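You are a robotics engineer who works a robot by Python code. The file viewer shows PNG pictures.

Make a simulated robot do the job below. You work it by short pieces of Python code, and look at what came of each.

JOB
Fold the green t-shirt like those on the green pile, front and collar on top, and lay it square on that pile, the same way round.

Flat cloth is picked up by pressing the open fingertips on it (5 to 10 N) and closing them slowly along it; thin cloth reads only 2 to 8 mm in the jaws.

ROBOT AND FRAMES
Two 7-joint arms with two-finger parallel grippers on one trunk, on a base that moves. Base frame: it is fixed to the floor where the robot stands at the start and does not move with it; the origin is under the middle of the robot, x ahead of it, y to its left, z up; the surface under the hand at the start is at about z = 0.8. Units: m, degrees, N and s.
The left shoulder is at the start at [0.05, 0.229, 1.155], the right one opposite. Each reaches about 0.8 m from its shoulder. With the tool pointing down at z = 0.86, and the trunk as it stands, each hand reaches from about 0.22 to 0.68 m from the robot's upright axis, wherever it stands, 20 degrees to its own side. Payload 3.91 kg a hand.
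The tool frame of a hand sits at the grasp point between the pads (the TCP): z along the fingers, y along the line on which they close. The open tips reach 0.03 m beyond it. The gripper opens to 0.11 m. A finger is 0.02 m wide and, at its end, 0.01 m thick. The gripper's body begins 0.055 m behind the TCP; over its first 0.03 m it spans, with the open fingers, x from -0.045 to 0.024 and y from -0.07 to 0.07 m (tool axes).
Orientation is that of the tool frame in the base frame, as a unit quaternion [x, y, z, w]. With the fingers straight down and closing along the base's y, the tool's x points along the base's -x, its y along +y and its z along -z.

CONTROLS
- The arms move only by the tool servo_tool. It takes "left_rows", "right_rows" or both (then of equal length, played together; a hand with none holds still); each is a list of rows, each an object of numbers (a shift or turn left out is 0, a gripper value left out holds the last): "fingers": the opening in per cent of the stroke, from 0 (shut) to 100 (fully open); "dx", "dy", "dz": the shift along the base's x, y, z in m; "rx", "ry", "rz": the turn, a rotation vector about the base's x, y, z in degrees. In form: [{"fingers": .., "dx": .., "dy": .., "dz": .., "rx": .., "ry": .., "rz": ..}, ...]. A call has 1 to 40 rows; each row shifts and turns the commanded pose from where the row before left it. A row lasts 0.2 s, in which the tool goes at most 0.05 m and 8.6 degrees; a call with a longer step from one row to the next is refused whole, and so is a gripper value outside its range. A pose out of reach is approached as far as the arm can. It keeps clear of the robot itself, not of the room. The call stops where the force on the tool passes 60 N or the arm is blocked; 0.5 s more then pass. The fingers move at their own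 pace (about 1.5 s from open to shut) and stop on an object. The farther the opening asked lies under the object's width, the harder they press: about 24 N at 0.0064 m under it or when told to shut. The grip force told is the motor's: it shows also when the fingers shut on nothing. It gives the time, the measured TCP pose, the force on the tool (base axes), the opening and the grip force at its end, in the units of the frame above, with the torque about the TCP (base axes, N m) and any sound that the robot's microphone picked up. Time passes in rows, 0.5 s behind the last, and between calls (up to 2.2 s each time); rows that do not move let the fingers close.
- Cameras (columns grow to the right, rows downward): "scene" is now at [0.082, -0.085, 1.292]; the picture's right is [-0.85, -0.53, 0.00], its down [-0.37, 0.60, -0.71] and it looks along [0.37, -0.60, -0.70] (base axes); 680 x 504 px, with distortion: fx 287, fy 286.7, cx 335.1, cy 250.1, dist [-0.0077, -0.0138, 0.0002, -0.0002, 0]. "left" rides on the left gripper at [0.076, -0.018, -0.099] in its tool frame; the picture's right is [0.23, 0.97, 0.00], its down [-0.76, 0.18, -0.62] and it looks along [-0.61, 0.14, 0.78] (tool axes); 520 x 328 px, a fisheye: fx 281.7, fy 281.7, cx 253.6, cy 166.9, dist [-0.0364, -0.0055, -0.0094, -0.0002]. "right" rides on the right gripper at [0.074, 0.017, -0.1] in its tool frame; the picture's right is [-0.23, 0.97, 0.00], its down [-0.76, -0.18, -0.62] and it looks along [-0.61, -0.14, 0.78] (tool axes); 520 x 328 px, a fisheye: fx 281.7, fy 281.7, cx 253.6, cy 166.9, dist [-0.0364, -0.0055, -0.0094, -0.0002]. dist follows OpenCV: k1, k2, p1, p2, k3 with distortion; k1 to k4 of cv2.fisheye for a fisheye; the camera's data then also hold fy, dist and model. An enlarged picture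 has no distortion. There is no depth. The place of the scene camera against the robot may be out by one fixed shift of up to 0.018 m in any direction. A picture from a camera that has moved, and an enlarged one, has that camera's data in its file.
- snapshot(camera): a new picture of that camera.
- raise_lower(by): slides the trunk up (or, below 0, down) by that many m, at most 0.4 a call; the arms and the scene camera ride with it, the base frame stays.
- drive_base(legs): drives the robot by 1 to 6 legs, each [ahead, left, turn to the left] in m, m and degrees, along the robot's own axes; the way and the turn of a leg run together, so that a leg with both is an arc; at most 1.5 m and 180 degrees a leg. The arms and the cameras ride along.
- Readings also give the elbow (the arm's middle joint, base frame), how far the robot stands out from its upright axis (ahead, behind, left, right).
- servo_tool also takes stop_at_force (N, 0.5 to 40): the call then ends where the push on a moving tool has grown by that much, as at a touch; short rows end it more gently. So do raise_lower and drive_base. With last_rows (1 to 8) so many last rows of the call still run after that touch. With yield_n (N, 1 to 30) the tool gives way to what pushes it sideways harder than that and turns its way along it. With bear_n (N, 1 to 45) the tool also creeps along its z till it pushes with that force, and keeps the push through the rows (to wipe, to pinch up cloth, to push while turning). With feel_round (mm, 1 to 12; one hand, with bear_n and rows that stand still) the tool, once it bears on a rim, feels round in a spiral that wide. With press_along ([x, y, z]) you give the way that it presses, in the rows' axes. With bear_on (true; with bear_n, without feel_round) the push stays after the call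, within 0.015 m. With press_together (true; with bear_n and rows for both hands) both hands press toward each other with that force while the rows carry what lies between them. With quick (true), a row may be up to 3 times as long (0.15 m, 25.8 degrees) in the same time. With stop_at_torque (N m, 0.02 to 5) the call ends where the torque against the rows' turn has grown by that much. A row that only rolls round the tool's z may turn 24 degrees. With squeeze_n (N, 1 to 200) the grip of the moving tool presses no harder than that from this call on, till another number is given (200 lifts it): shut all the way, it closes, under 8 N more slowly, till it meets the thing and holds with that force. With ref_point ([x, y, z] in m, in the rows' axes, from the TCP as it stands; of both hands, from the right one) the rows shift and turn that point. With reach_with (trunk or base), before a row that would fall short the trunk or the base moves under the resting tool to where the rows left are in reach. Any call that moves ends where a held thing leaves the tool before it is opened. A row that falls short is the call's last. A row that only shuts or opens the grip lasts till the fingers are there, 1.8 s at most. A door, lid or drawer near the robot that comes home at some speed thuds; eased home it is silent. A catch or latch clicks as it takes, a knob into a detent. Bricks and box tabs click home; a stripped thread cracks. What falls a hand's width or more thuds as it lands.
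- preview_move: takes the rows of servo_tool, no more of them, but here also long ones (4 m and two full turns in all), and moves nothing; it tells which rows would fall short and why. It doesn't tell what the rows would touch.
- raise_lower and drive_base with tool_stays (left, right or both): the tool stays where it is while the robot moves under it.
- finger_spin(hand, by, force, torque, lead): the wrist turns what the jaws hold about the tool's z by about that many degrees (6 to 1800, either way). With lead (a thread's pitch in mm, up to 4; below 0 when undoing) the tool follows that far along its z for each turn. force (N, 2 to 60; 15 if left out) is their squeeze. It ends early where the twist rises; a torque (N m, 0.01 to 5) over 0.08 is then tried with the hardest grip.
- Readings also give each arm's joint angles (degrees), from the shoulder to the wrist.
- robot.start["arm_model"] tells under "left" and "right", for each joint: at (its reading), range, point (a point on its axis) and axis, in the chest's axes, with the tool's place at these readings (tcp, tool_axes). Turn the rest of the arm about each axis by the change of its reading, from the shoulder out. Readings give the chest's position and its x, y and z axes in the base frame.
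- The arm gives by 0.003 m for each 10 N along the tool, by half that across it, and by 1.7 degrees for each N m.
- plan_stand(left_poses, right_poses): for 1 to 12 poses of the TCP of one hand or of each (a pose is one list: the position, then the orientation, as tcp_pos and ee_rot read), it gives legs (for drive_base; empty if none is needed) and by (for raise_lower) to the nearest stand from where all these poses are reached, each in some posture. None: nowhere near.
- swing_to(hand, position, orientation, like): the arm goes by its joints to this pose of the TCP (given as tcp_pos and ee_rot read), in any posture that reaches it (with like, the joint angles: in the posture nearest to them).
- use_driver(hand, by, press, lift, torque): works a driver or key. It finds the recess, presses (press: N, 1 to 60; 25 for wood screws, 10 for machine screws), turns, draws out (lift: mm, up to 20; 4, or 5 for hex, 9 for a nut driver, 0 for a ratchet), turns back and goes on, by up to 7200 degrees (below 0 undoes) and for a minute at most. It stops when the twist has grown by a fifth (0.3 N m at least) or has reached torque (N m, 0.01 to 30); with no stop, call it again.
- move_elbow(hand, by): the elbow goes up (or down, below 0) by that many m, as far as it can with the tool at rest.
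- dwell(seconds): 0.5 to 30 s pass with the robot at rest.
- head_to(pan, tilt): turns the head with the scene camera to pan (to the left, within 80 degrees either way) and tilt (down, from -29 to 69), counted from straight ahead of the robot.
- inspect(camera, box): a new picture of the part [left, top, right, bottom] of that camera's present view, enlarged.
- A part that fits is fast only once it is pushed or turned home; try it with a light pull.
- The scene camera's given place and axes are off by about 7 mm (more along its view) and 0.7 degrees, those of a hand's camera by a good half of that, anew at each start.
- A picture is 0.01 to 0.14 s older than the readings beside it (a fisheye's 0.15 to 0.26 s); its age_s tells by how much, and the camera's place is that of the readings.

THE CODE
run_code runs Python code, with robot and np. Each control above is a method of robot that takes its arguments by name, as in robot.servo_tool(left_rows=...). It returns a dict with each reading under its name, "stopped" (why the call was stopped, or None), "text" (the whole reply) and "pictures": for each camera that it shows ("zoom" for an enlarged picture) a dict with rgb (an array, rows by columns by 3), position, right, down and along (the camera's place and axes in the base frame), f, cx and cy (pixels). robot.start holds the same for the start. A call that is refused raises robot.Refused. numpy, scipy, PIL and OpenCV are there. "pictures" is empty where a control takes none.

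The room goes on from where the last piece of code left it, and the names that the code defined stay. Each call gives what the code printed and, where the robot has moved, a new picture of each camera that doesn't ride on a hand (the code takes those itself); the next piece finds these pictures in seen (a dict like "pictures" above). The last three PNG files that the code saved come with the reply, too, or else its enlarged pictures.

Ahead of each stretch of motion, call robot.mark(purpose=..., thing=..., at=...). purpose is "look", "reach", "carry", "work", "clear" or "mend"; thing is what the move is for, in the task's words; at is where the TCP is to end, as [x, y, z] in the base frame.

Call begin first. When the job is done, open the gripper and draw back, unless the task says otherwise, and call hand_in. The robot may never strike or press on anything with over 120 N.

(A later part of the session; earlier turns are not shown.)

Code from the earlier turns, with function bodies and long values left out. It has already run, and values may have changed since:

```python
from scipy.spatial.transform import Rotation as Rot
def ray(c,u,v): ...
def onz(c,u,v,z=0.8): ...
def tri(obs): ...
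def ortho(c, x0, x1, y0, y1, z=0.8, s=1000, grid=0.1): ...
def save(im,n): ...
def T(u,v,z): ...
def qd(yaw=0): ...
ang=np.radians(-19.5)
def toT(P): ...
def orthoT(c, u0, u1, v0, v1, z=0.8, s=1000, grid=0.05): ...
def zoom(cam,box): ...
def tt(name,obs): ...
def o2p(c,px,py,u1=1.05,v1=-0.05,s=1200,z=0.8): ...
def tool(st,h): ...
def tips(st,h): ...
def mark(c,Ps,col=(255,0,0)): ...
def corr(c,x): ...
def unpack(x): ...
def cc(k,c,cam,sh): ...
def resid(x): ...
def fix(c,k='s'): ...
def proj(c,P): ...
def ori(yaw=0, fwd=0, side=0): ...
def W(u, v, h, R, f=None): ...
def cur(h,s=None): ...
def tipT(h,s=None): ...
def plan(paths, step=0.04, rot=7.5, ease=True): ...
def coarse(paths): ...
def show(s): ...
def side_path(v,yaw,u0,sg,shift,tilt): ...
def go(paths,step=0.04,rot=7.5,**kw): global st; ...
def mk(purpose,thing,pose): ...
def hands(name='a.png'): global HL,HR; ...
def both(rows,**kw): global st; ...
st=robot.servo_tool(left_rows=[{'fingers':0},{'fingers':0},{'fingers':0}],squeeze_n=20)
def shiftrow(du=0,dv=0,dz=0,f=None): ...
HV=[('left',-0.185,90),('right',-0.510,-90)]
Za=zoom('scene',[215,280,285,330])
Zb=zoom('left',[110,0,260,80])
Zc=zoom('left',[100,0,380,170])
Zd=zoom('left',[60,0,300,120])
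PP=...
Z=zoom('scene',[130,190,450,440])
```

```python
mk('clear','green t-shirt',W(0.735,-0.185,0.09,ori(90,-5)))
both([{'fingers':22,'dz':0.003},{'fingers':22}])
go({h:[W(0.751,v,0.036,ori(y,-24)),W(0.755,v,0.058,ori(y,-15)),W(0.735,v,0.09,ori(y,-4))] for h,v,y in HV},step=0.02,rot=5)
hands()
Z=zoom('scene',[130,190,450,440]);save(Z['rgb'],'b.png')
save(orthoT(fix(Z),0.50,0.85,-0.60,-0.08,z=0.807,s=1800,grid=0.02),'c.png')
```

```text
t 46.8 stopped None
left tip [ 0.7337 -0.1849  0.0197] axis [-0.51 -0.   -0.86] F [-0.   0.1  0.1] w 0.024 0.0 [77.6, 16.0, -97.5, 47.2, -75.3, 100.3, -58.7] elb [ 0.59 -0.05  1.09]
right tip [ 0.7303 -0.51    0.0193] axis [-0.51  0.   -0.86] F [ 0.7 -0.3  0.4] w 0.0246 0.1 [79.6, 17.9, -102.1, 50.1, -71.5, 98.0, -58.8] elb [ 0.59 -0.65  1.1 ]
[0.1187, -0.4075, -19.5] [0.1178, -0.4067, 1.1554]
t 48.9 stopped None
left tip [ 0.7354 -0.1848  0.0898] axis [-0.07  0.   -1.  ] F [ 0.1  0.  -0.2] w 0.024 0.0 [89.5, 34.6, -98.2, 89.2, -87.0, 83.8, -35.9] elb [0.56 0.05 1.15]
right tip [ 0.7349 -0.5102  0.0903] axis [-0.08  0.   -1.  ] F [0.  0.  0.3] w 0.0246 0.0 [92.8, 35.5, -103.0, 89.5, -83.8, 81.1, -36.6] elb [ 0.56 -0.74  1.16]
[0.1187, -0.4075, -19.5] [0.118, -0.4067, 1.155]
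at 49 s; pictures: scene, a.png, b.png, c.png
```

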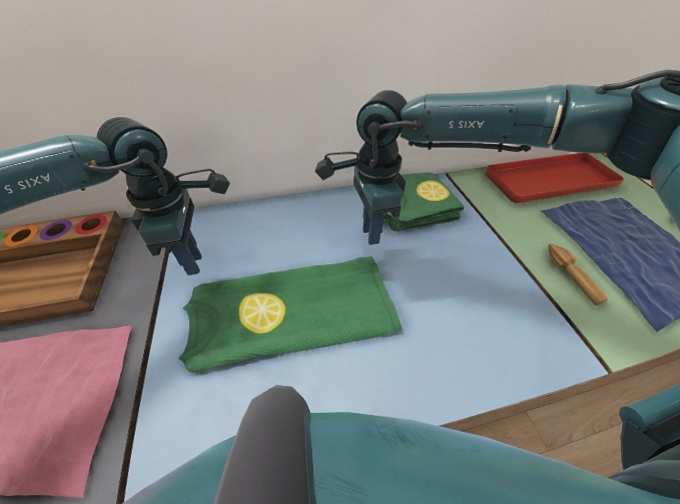

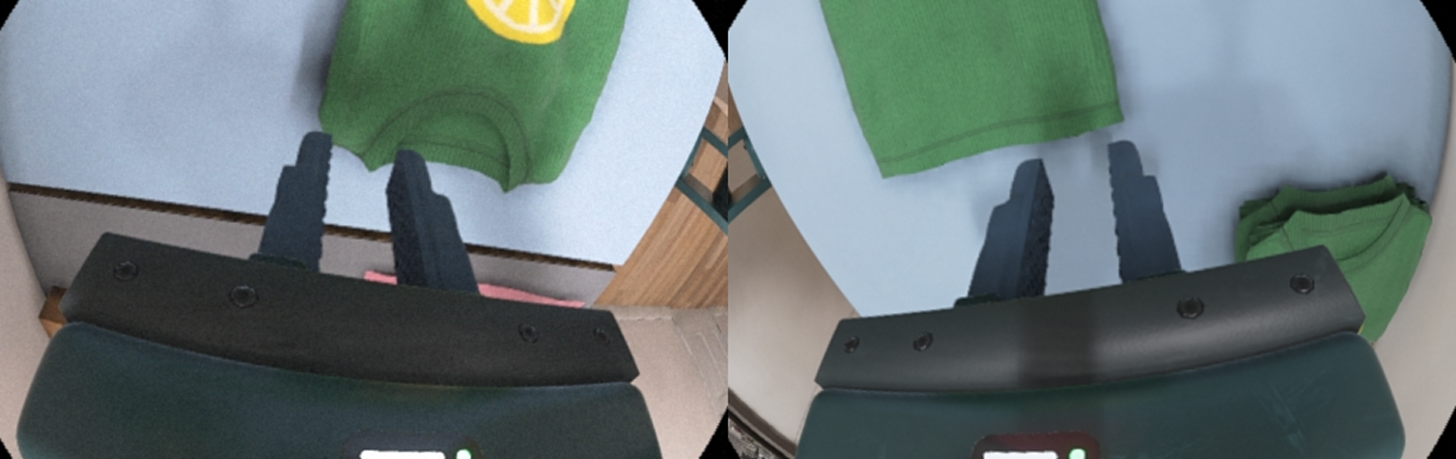

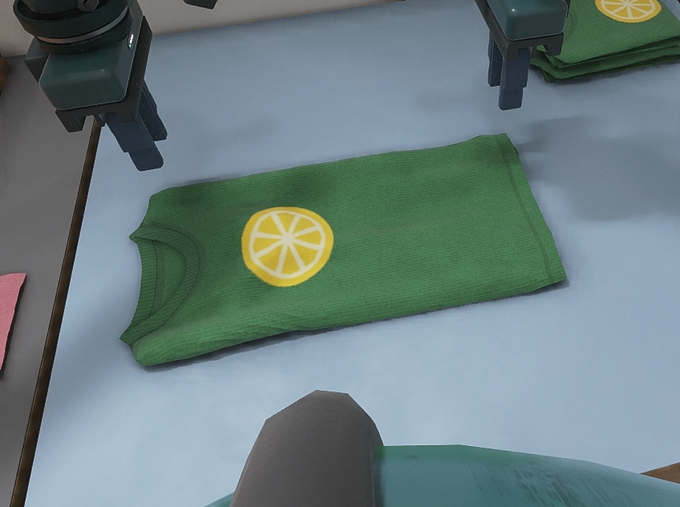

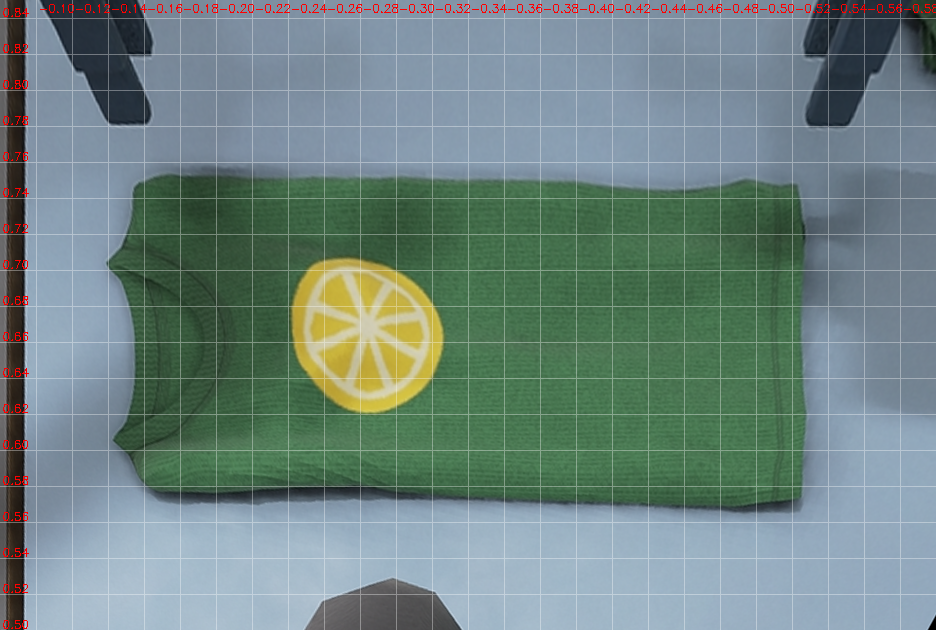

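```python
Zl=zoom('left',[250,0,470,150]);save(Zl['rgb'],'a.png')
def robT(s=None):
    x,y,h=(s or st)['robot x, y, heading'];q=toT([x,y,0]);return q[0],q[1],h-np.degrees(ang)
print(robT())
def emu(pose,stand,by=0):
    u,v,ps=robT();Rr=Rot.from_euler('z',ps-stand[2],degrees=True)
    return (T(u,v,-by)+Rr.apply(pose[0]-T(stand[0],stand[1],0)),Rr*pose[1],None)
def place_path(u,fw,sd=30):
    return [W(u,-0.60,0.24,ori(0,fw,0)),W(u,-0.62,0.195,ori(0,fw,8)),W(u,-0.70,0.12,ori(0,fw,22)),W(u,-0.765,0.05,ori(0,fw,sd)),W(u-0.005,-0.79,0.08,ori(0,fw,sd-5))]
def pick_path(u,fw,fw2):
    return [W(u,-0.333,0.03,ori(0,fw)),W(u,-0.333,0.005,ori(0,fw)),W(u,-0.333,0.12,ori(0,(fw+fw2)/2)),W(u+0.05,-0.333,0.24,ori(0,fw2))]
for far,near in [('right','left'),('left','right')]:
    sgn={'left':1,'right':-1}
    P={far:[cur(far),W(0.735,-0.333+sgn[far]*0.1,0.09,ori(sgn[far]*35,5))]+pick_path(0.722,5,20),near:[cur(near),W(0.61,-0.333+sgn[near]*0.12,0.09,ori(sgn[near]*35,20))]+pick_path(0.592,25,40)}
    print('far',far,robot.preview_move(**coarse(P))['text'])
    res=robot.plan_stand(**{far+'_poses':[list(p[0])+list(p[1].as_quat()) for p in place_path(0.966,20)],near+'_poses':[list(p[0])+list(p[1].as_quat()) for p in place_path(0.836,40)]})
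    print(res['text'])
```

```text
(np.float64(0.24791784013040322), np.float64(-0.3445035334290141), np.float64(0.0))
far right every row is in reach
legs: None
by: None
far left every row is in reach
legs: None
by: None
at 49 s; pictures: scene, a.png
```

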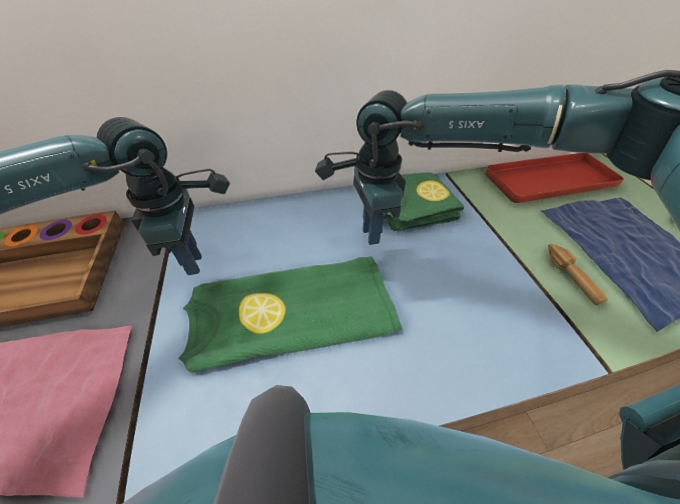

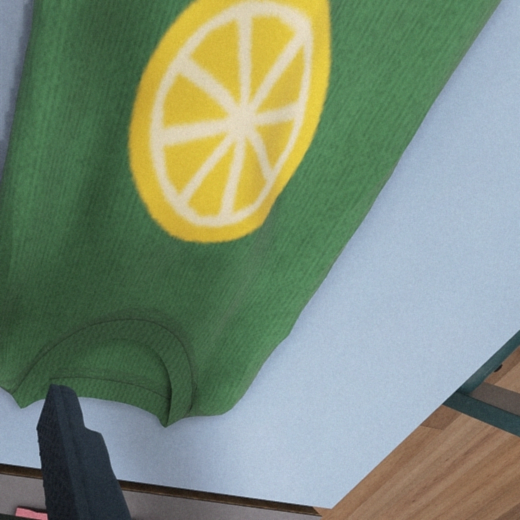

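```python
tt('lemon',[(fix(Z),*o2p(fix(Z),368,327,u1=0.85,v1=-0.08,s=1800,z=0.807)),(fix(Zl,'l'),241,125)])
def wrist(p): return toT(p[0]-p[1].apply([0,0,0.19]))
def shoulder(h,stand,by=0):
    a_=np.radians(stand[2]);y=0.229 if h=='left' else -0.229
    return np.array([stand[0]+0.05*np.cos(a_)-y*np.sin(a_),stand[1]+0.05*np.sin(a_)+y*np.cos(a_),1.155+by])
for far,near in [('right','left'),('left','right')]:
  for ff,fn in [(20,40),(25,42),(30,45)]:
    for ps in ([0,10,20,30] if far=='right' else [0,-10,-20,-30]):
        best=min((max(max(np.linalg.norm(wrist(p)-shoulder(h,(0.255,v,ps),-0.05)) for p in place_path(u,f)) for h,u,f in [(far,0.966,ff),(near,0.836,fn)]),v) for v in np.arange(-1.1,-0.4,0.01))
        print(far,ff,fn,ps,np.round(best,3))
for ff,fn,sd in [(20,40,0),(30,45,0),(30,45,30),(40,45,20)]:
  for far,near in [('right','left'),('left','right')]:
    res=robot.plan_stand(**{far+'_poses':[list(p[0])+list(p[1].as_quat()) for p in place_path(0.966,ff,sd)[2:4]],near+'_poses':[list(p[0])+list(p[1].as_quat()) for p in place_path(0.836,fn,sd)[2:4]]})
    print(far,ff,fn,sd,res['text'].replace('\n',' '))
```

```text
lemon [ 0.6632 -0.2851  0.8152] [array([-0.6,  0.3]), array([ 0.6, -2. ])]
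right 20 40 0 [ 0.64 -0.59]
right 20 40 10 [ 0.624 -0.65 ]
right 20 40 20 [ 0.612 -0.71 ]
right 20 40 30 [ 0.604 -0.77 ]
right 25 42 0 [ 0.626 -0.6  ]
right 25 42 10 [ 0.611 -0.66 ]
right 25 42 20 [ 0.601 -0.72 ]
right 25 42 30 [ 0.595 -0.78 ]
right 30 45 0 [ 0.613 -0.61 ]
right 30 45 10 [ 0.599 -0.67 ]
right 30 45 20 [ 0.591 -0.73 ]
right 30 45 30 [ 0.586 -0.79 ]
left 20 40 0 [ 0.637 -0.86 ]
left 20 40 -10 [ 0.622 -0.8  ]
left 20 40 -20 [ 0.611 -0.74 ]
left 20 40 -30 [ 0.605 -0.68 ]
left 25 42 0 [ 0.624 -0.85 ]
left 25 42 -10 [ 0.61 -0.79]
left 25 42 -20 [ 0.601 -0.73 ]
left 25 42 -30 [ 0.596 -0.67 ]
left 30 45 0 [ 0.612 -0.84 ]
left 30 45 -10 [ 0.599 -0.78 ]
left 30 45 -20 [ 0.589 -0.73 ]
left 30 45 -30 [ 0.583 -0.67 ]
right 20 40 0 legs: None by: None
left 20 40 0 legs: None by: None
right 30 45 0 legs: [[0.0, -0.45, 0.0], [0.0, 0.0, 15.0]] by: 0.0
left 30 45 0 legs: [[0.0, -0.375, 0.0], [0.0, 0.0, -15.0]] by: 0.0
right 30 45 30 legs: None by: None
left 30 45 30 legs: None by: None
right 40 45 20 legs: [[0.0, -0.375, 0.0]] by: -0.1
left 40 45 20 legs: [[0.0, -0.375, 0.0], [0.0, 0.0, -15.0]] by: -0.2
at 49 s; pictures: scene
```

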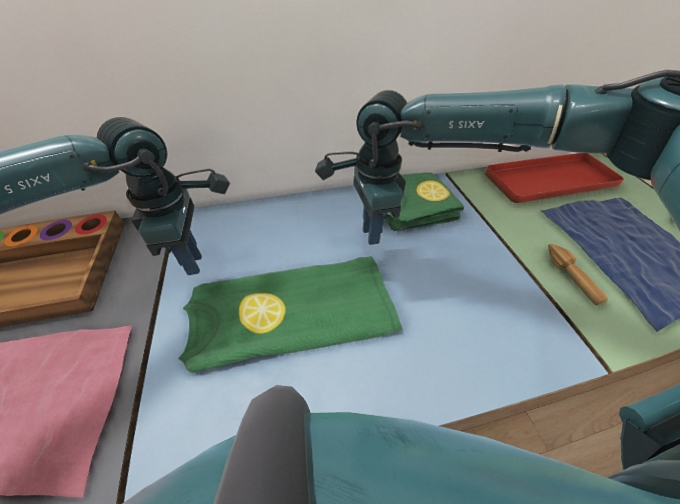

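```python
Zl=zoom('left',[420,60,520,220]);Zr=zoom('right',[0,60,100,220])
save(np.hstack([Zl['rgb'],Zr['rgb']]),'a.png')
def place_path(u,fw,yaw,sd=25):
    return [W(u,-0.605,0.24,ori(yaw,fw,12)),W(u,-0.62,0.195,ori(yaw,fw,15)),W(u,-0.70,0.12,ori(yaw,fw,20)),W(u,-0.765,0.05,ori(yaw,fw,sd)),W(u-0.015,-0.78,0.08,ori(yaw,fw,sd-5))]
def pick_path(u,fw,fw2,yaw):
    return [W(u,-0.333,0.03,ori(yaw,fw)),W(u,-0.333,0.005,ori(yaw,fw)),W(u,-0.333,0.12,ori(yaw,(fw+fw2)/2)),W(u+0.05,-0.333,0.24,ori(yaw,fw2))]
def trial(far,near,ff,fn,stand,by):
    sgn={'left':1,'right':-1}
    P={far:[cur(far),W(0.735,-0.333+sgn[far]*0.1,0.09,ori(sgn[far]*140,10))]+pick_path(0.724,15,ff,180),near:[cur(near),W(0.61,-0.333+sgn[near]*0.12,0.09,ori(sgn[near]*35,15))]+pick_path(0.591,22,fn,0)}
    P[far]+=[emu(p,stand,by) for p in place_path(0.968,ff,180)];P[near]+=[emu(p,stand,by) for p in place_path(0.835,fn,0)]
    return robot.preview_move(**coarse(P))['text']
for far,near in [('right','left'),('left','right')]:
  for ff,fn in [(33,42),(38,45)]:
    for ps in ([0,10,18] if far=='right' else [0,-10,-18]):
        best=min((max(max(np.linalg.norm(wrist(p)-shoulder(h,(0.255,v,ps),-0.08)) for p in place_path(u,f,0)) for h,u,f in [(far,0.968,ff),(near,0.835,fn)]),v) for v in np.arange(-1.1,-0.4,0.01))
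        print(far,ff,fn,ps,np.round(best,3),trial(far,near,ff,fn,(0.255,best[1],ps),-0.08))
```

```text
right 33 42 0 [ 0.598 -0.62 ] left hand would fall short: row 9, 10 (row 9: joint 2 at its end (1 is at the shoulder); short by 0.03 m and 2.0 degrees; no clear posture reaches the last pose from here; it does with the base 0.071 m ahead and -0.071 to the left; with reach_with the robot looks for a place from which the rows are in reach)
right 33 42 10 [ 0.582 -0.68 ] left hand would fall short: row 9, 10 (row 9: joint 2 at its end (1 is at the shoulder); short by 0.033 m and 2.0 degrees; no clear posture reaches the last pose from here; it does with the base 0.071 m ahead and -0.071 to the left; it does with the tool turned by [-14.0, -25.0, -10.0] degrees about the base axes; with reach_with the robot looks for a place from which the rows are in reach)
right 33 42 18 [ 0.574 -0.73 ] left hand would fall short: row 9, 10 (row 9: joint 2 at its end (1 is at the shoulder); short by 0.037 m and 2.0 degrees; no clear posture reaches the last pose from here; it does with the base 0.071 m ahead and -0.071 to the left; it does with the tool turned by [-9.0, -11.0, -5.0] degrees about the base axes; with reach_with the robot looks for a place from which the rows are in reach)
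right 38 45 0 [ 0.584 -0.62 ] left hand would fall short: row 9, 10 (row 9: joint 2 at its end (1 is at the shoulder); short by 0.022 m and 1.0 degrees; no clear posture reaches the last pose from here; it does with the base 0.0 m ahead and -0.1 to the left; it does with the tool turned by [-9.0, -27.0, -10.0] degrees about the base axes; with reach_with the robot looks for a place from which the rows are in reach)
right 38 45 10 [ 0.571 -0.69 ] left hand would fall short: row 9, 10 (row 9: joint 2 at its end (1 is at the shoulder); short by 0.013 m and 1.0 degrees; no clear posture reaches the last pose from here; it does with the base 0.0 m ahead and -0.1 to the left; it does with the tool turned by [-7.0, -12.0, -5.0] degrees about the base axes; with reach_with the robot looks for a place from which the rows are in reach)
right 38 45 18 [ 0.565 -0.74 ] left hand would fall short: row 9, 10 (row 9: joint 2 at its end (1 is at the shoulder); short by 0.017 m and 1.0 degrees; no clear posture reaches the last pose from here; it does with the base 0.0 m ahead and -0.1 to the left; it does with the tool turned by [-9.0, -11.0, -5.0] degrees about the base axes; with reach_with the robot looks for a place from which the rows are in reach)
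left 33 42 0 [ 0.594 -0.84 ] right hand would fall short: row 6 (row 6: joint 2 at its end (1 is at the shoulder); short by 0.014 m and 1.0 degrees; another posture of the arm reaches the last pose; with reach_with the robot looks for a place from which the rows are in reach)
left 33 42 -10 [ 0.58 -0.78] right hand would fall short: row 6 (row 6: joint 2 at its end (1 is at the shoulder); short by 0.018 m and 1.0 degrees; another posture of the arm reaches the last pose; with reach_with the robot looks for a place from which the rows are in reach)
left 33 42 -18 [ 0.573 -0.73 ] right hand would fall short: row 6 (row 6: joint 2 at its end (1 is at the shoulder); short by 0.02 m and 1.0 degrees; the last pose is in reach with the trunk moved by 0.05 m; with reach_with the robot looks for a place from which the rows are in reach)
left 38 45 0 [ 0.583 -0.84 ] right hand would fall short: row 6 (row 6: joint 2 at its end (1 is at the shoulder); short by 0.012 m and 0.0 degrees; another posture of the arm reaches the last pose; with reach_with the robot looks for a place from which the rows are in reach)
left 38 45 -10 [ 0.57 -0.77] every row is in reach
left 38 45 -18 [ 0.565 -0.72 ] right hand would fall short: row 6 (row 6: joint 2 at its end (1 is at the shoulder); short by 0.004 m and 0.0 degrees; another posture of the arm reaches the last pose; with reach_with the robot looks for a place from which the rows are in reach)
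at 49 s; pictures: scene, a.png
```

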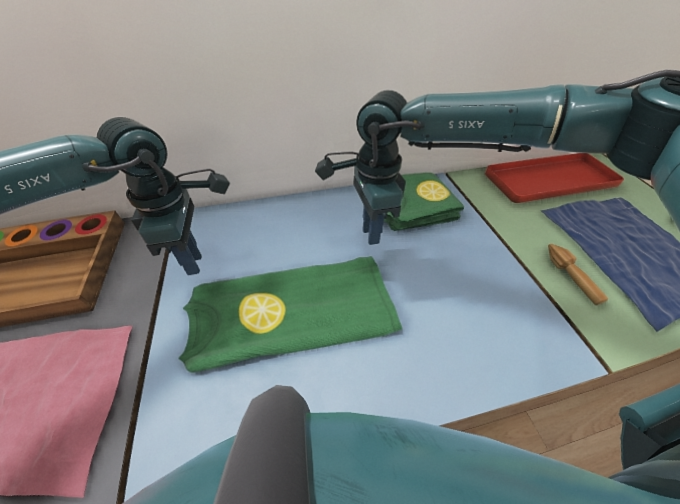

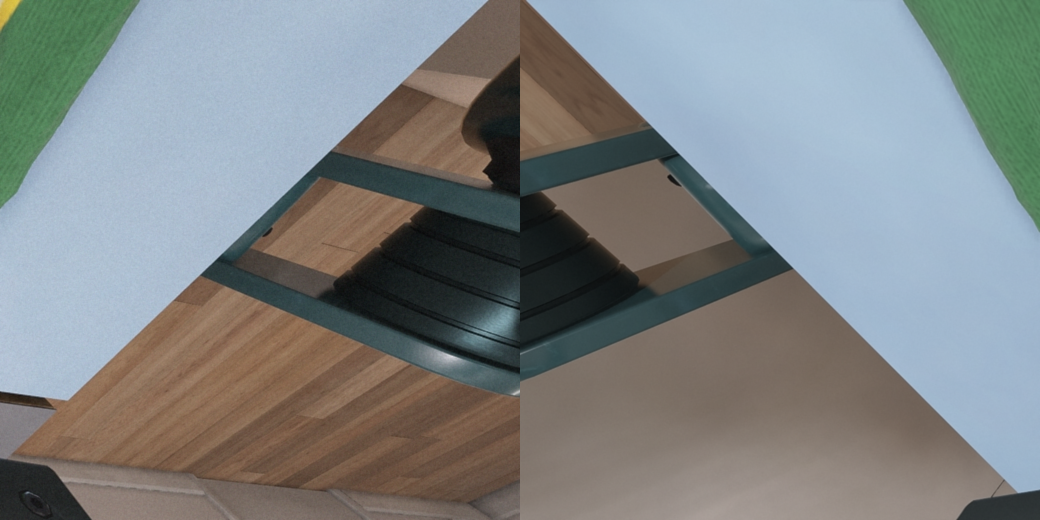

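```python
Zr=zoom('right',[355,105,510,250]);save(np.clip((Zr['rgb'].astype(float)-10)*1.7,0,255).astype(np.uint8),'a.png')
save(orthoT(fix(HR,'r'),0.78,1.03,-0.75,-0.53,z=0.822,s=2500,grid=0.02),'b.png')
Zq=zoom('scene',[368,180,418,235]);save(np.clip((Zq['rgb'].astype(float)-10)*1.7,0,255).astype(np.uint8),'c.png')
for du in (0.133,0.11,0.09,0.06):
    P={'left':[cur('left'),W(0.735,-0.23,0.09,ori(140,10)),W(0.724,-0.333,0.1,ori(180,20)),W(0.80,-0.333,0.2,ori(180,38))],'right':[cur('right'),W(0.61,-0.45,0.09,ori(-35,15)),W(0.591,-0.333,0.1,ori(0,25)),W(0.80-du,-0.333,0.2,ori(0,45))]}
    print(du,robot.preview_move(**coarse(P))['text'])
```

```text
0.133 every row is in reach
0.11 every row is in reach
0.09 every row is in reach
0.06 right hand would fall short: row 3 (row 3: the arm would meet the other arm; short by 0.024 m and 3.0 degrees; another posture of the arm reaches the last pose; with reach_with the robot looks for a place from which the rows are in reach)
at 49 s; pictures: scene, a.png, b.png, c.png
```

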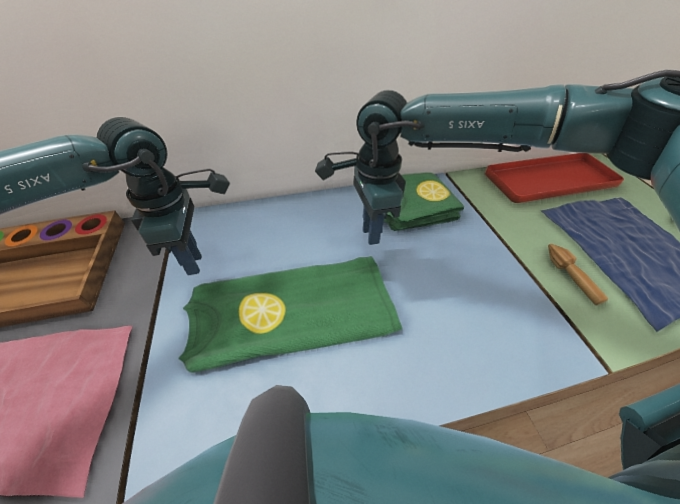

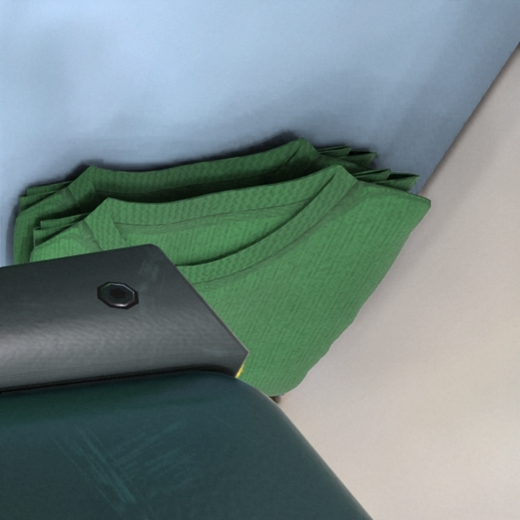

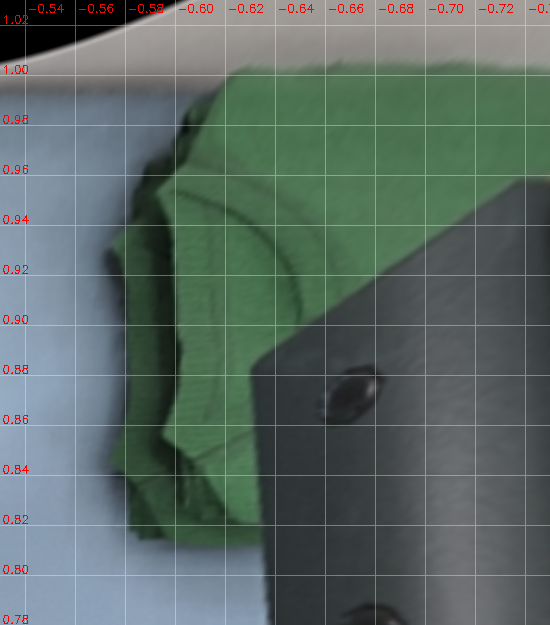

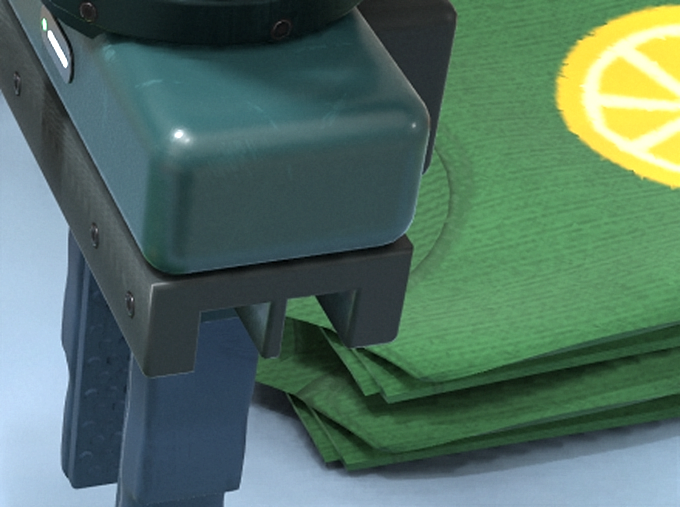

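```python
VM=-0.336;UF=0.726;UN=0.597
mk('reach','green t-shirt',W(UN,VM,0.01,ori(0,20)))
PP={'left':[W(0.735,-0.24,0.085,ori(135,5),45),W(UF,-0.32,0.055,ori(172,13),45),W(UF,VM,0.028,ori(180,14),45)],
    'right':[W(0.645,-0.46,0.085,ori(-45,10),45),W(UN+0.003,-0.36,0.055,ori(-8,19),45),W(UN,VM,0.028,ori(0,20),45)]}
rows=plan({h:[cur(h)]+p for h,p in PP.items()},0.035,7.5)
pv=robot.preview_move(**rows)['text'];print(pv)
if pv.startswith('every'):
    st=robot.servo_tool(**rows);show(st)
    hands()
    save(orthoT(fix(HL,'l'),0.56,0.80,-0.44,-0.24,z=0.808,s=2500,grid=0.02),'b.png')
    save(orthoT(fix(HR,'r'),0.52,0.76,-0.44,-0.24,z=0.808,s=2500,grid=0.02),'c.png')
```

```text
every row is in reach
t 52.4 stopped None
left tip [ 0.7258 -0.3368  0.0283] axis [ 0.24  0.   -0.97] F [0.  0.  0.1] w 0.05 0.0 [81.5, 14.7, -101.2, 91.8, -113.0, 75.0, 82.5] elb [ 0.6  -0.05  1.11]
right tip [ 0.5968 -0.3361  0.0279] axis [ 0.35 -0.   -0.94] F [-0.6 -0.1  0.5] w 0.0494 0.0 [90.7, 8.0, -115.9, 117.8, -121.4, 75.7, -61.7] elb [ 0.61 -0.6   1.15]
[0.1187, -0.4075, -19.5] [0.1176, -0.4066, 1.1564]
at 52 s; pictures: scene, a.png, b.png, c.png
```

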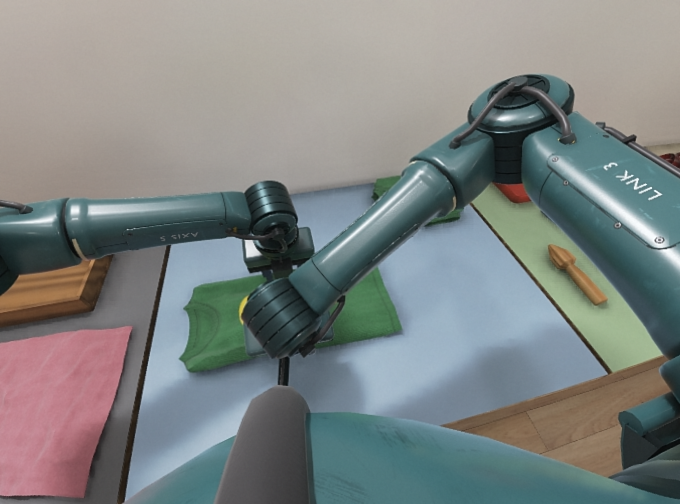

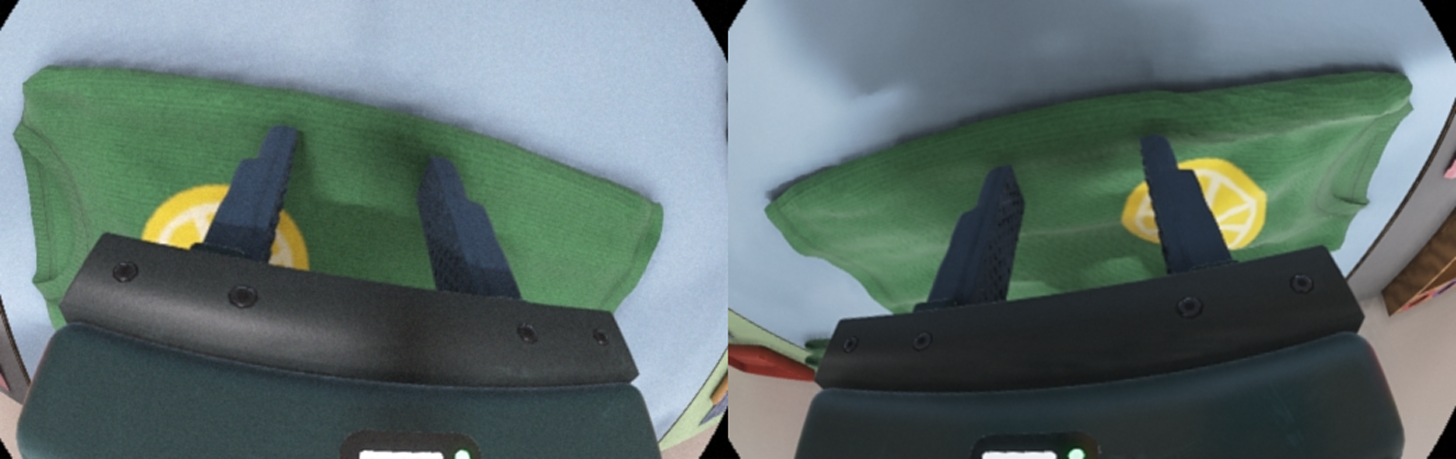

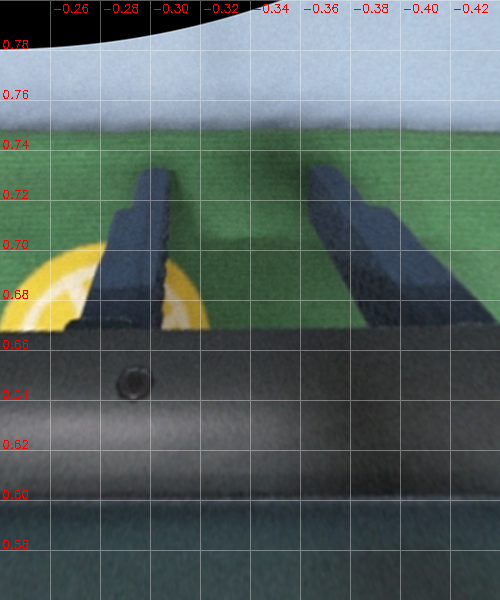

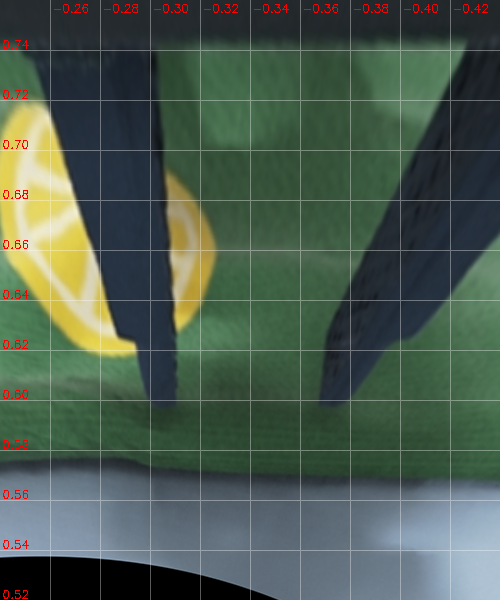

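```python
both([{'dz':-0.009},{'dz':-0.005}]+[{}]*5,bear_n=8,press_along=[0,0,-1])
if min(st['left_force'][2],st['right_force'][2])>4.5:
    fs=[41,37,33,29,25,21,17,13]
    rows=[shiftrow(0.00001*(-1)**i,f=f) for i,f in enumerate(fs)]+[{'fingers':0},{'fingers':0},{'fingers':0}]
    both(rows,bear_n=8,press_along=[0,0,-1],squeeze_n=22)
hands()
save(zoom('scene',[130,190,450,440])['rgb'],'b.png')
```

```text
t 53.9 stopped None
left tip [ 0.726  -0.3369  0.009 ] axis [ 0.24 -0.   -0.97] F [-0.6  1.7  8.2] w 0.0497 0.0 [79.5, 14.2, -102.2, 90.2, -115.0, 73.1, 82.3] elb [ 0.6  -0.06  1.1 ]
right tip [ 0.597  -0.3357  0.0086] axis [ 0.35 -0.   -0.94] F [ 0.9 -1.3  8.2] w 0.0494 0.0 [88.4, 7.2, -117.9, 116.0, -124.3, 74.8, -60.9] elb [ 0.61 -0.59  1.14]
[0.1187, -0.4075, -19.5] [0.1169, -0.4062, 1.1562]
t 57.6 stopped stopped in row 8 (left hand): the held thing left the tool; the commanded pose is now the measured one
left tip [ 0.7261 -0.3369  0.01  ] axis [ 0.25 -0.   -0.97] F [ 0.1 -0.2  1.5] w 0.0127 1.1 [79.5, 14.5, -102.1, 90.8, -115.3, 73.1, 83.0] elb [ 0.6  -0.06  1.1 ]
right tip [ 0.5969 -0.3354  0.0095] axis [ 0.35  0.   -0.94] F [-0.  -0.2  1.8] w 0.0135 0.5 [88.5, 7.3, -117.8, 116.3, -124.4, 74.7, -60.7] elb [ 0.61 -0.59  1.14]
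[0.1187, -0.4075, -19.5] [0.1174, -0.4064, 1.156]
at 58 s; pictures: scene, a.png, b.png
```

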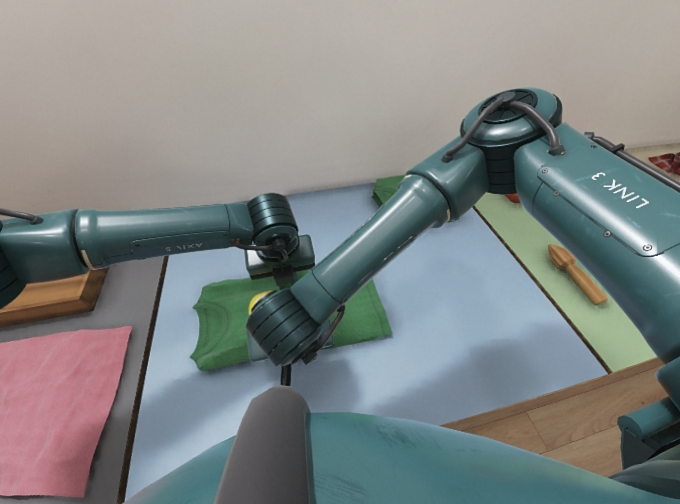

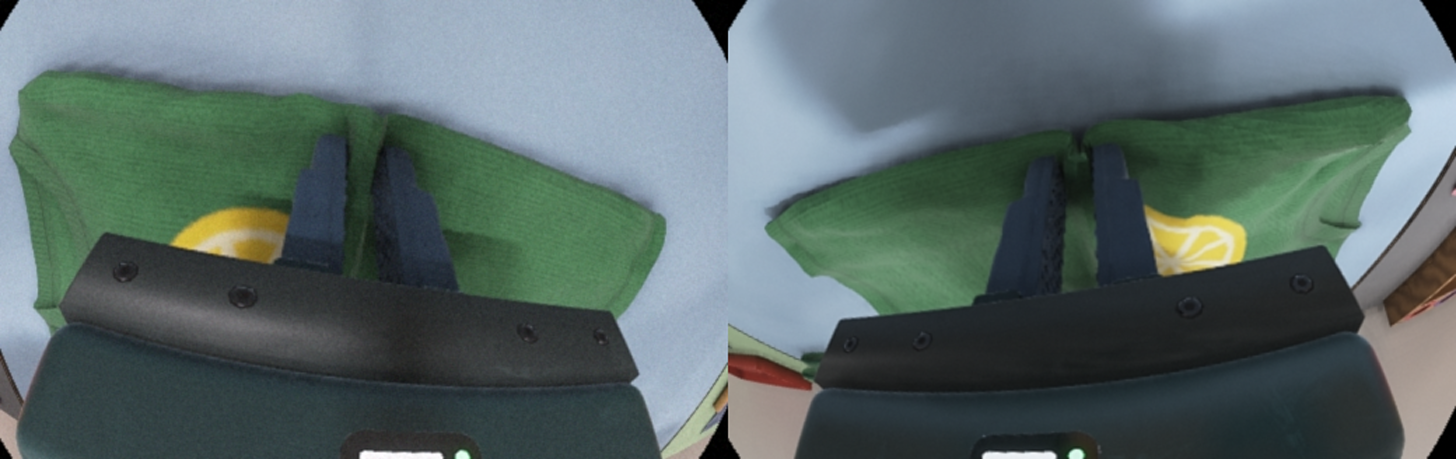

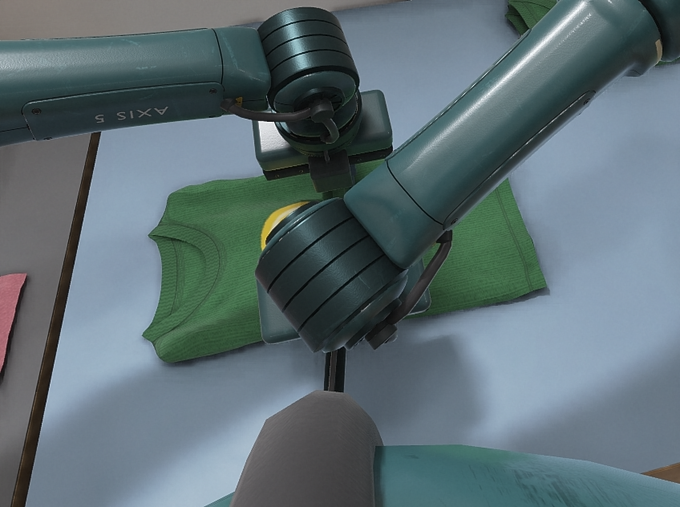

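```python
both([{'fingers':0},{'fingers':0},{'fingers':0}],bear_n=7,press_along=[0,0,-1],squeeze_n=22)
hands()
save(np.hstack([zoom('left',[200,55,330,185])['rgb'],zoom('right',[185,60,315,190])['rgb']]),'b.png')
```

```text
t 63.3 stopped None
left tip [ 0.7261 -0.3373  0.0091] axis [ 0.25 -0.01 -0.97] F [-0.2 -0.9  6.5] w 0.0073 15.0 [79.3, 14.5, -102.0, 90.7, -115.5, 72.9, 82.9] elb [ 0.6  -0.06  1.1 ]
right tip [ 0.5973 -0.3352  0.009 ] axis [ 0.35  0.   -0.94] F [ 0.8 -0.2  4.8] w 0.0073 11.5 [88.4, 7.3, -117.9, 116.1, -124.6, 74.7, -60.7] elb [ 0.61 -0.59  1.14]
[0.1187, -0.4075, -19.5] [0.1171, -0.4064, 1.1561]
at 63 s; pictures: scene, a.png, b.png
```

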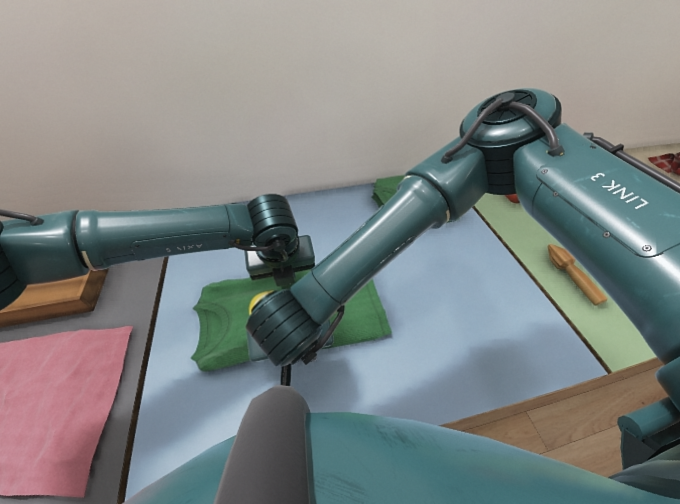

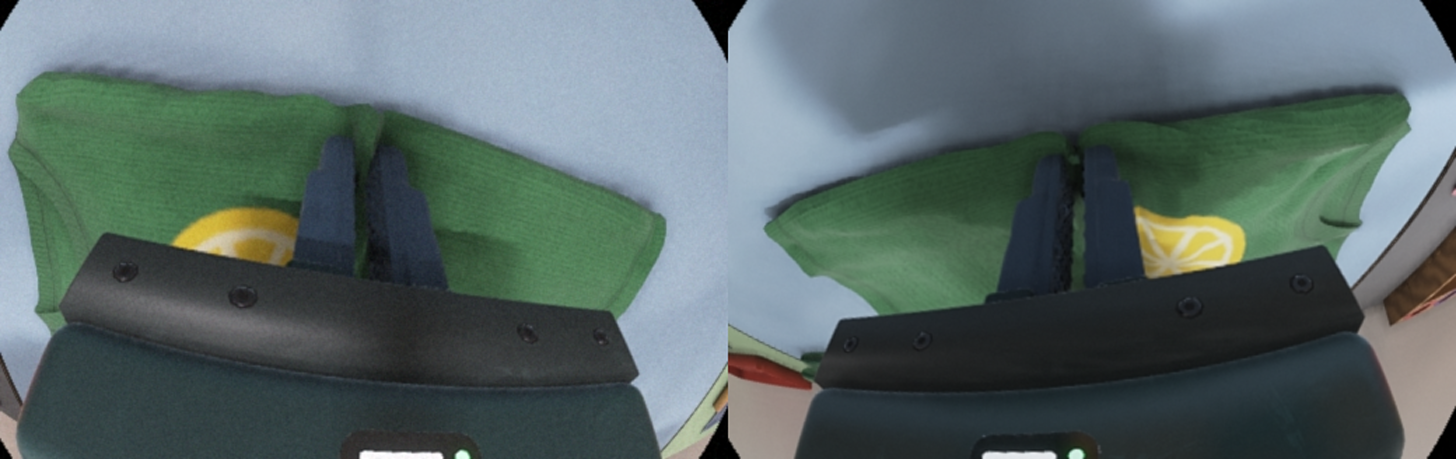

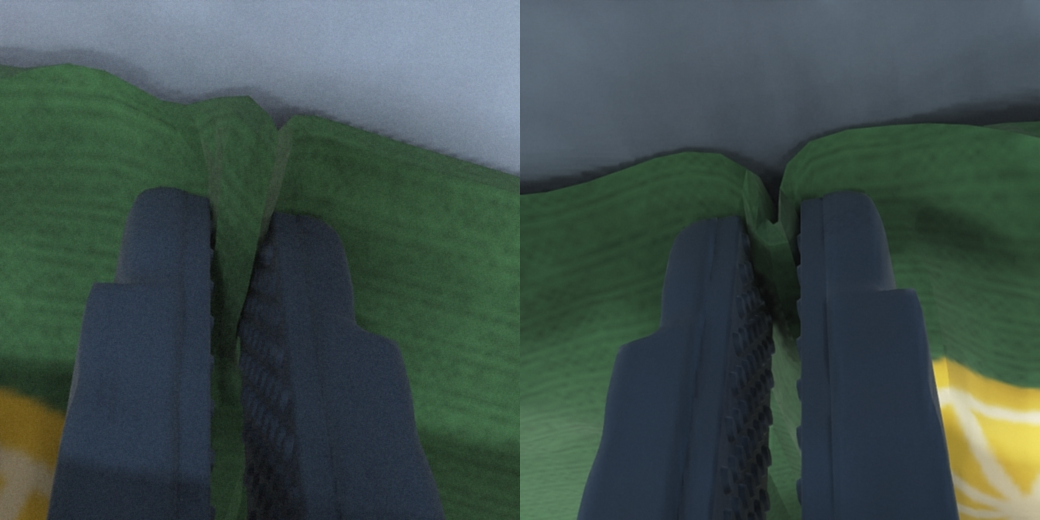

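```python
PP={'left':[W(UF,VM,0.06,ori(180,14)),W(UF+0.005,VM,0.16,ori(180,19)),W(UF+0.03,VM,0.215,ori(180,24)),W(UF+0.07,VM,0.24,ori(180,27))],
    'right':[W(UN,VM,0.06,ori(0,20)),W(UN+0.005,VM,0.16,ori(0,25)),W(UN+0.03,VM,0.215,ori(0,30)),W(UN+0.07,VM,0.24,ori(0,33))]}
rows=plan({h:[cur(h)]+p for h,p in PP.items()},0.016,4)
pv=robot.preview_move(**rows)['text'];print(pv)
if pv.startswith('every'):
    mk('work','green t-shirt',PP['right'][-1])
    st=robot.servo_tool(**rows);show(st)
    hands()
    save(zoom('scene',[190,170,430,400])['rgb'],'b.png')
```

```text
every row is in reach
t 67.5 stopped None
left tip [ 0.7964 -0.3357  0.2369] axis [ 0.45  0.   -0.89] F [ 0.1  0.1 -0.1] w 0.0073 13.9 [100.1, 15.0, -89.9, 89.0, -106.3, 85.6, 74.6] elb [ 0.6  -0.05  1.21]
right tip [ 0.6675 -0.3358  0.2376] axis [ 0.54  0.   -0.84] F [-0.2  0.  -0.1] w 0.007 11.2 [111.7, 14.6, -96.9, 117.7, -104.3, 86.4, -75.7] elb [ 0.58 -0.63  1.27]
[0.1187, -0.4075, -19.5] [0.1178, -0.4068, 1.1568]
at 68 s; pictures: scene, a.png, b.png
```

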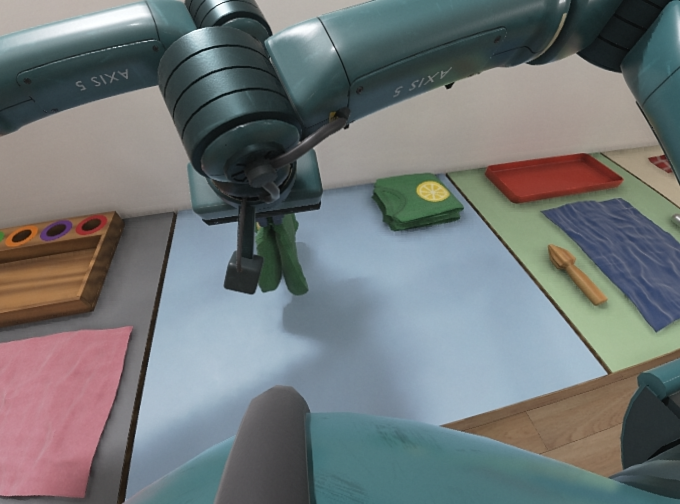

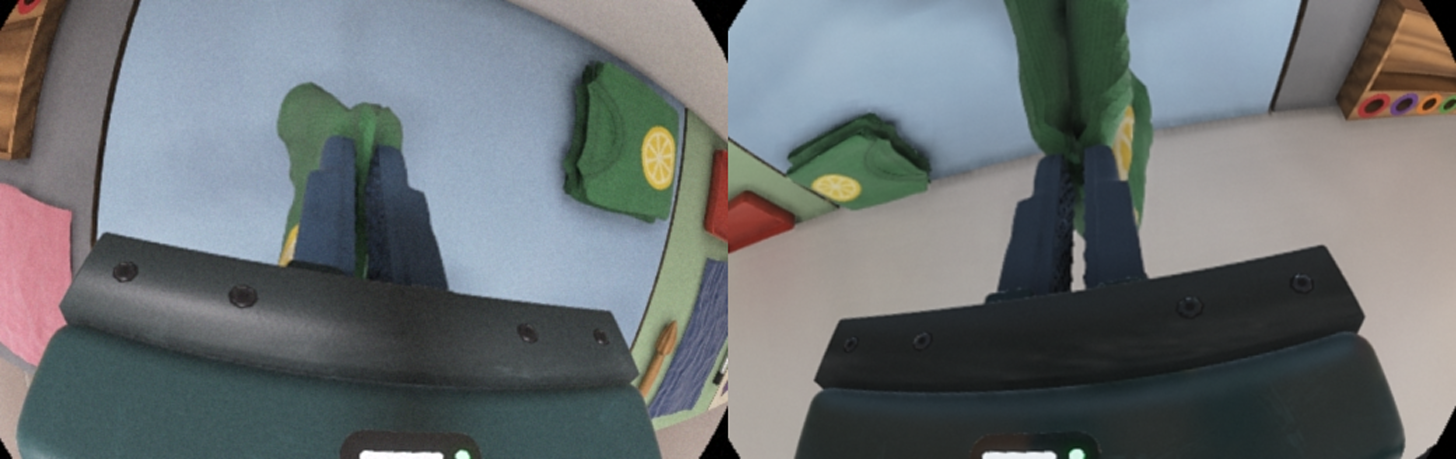

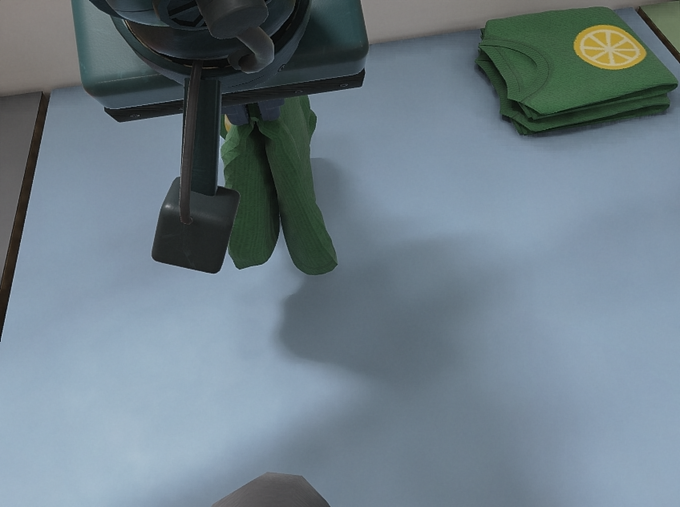

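```python
Zs=zoom('scene',[235,205,335,305]);save(np.clip((Zs['rgb'].astype(float)-10)*1.6,0,255).astype(np.uint8),'a.png')
Zr=zoom('right',[150,0,350,170]);save(np.clip((Zr['rgb'].astype(float)-10)*1.7,0,255).astype(np.uint8),'b.png')
Zl=zoom('left',[170,40,320,190]);save(np.clip((Zl['rgb'].astype(float)-10)*1.5,0,255).astype(np.uint8),'c.png')
HLp,HRp=HL,HR
```

```text
at 69 s; pictures: a.png, b.png, c.png
```

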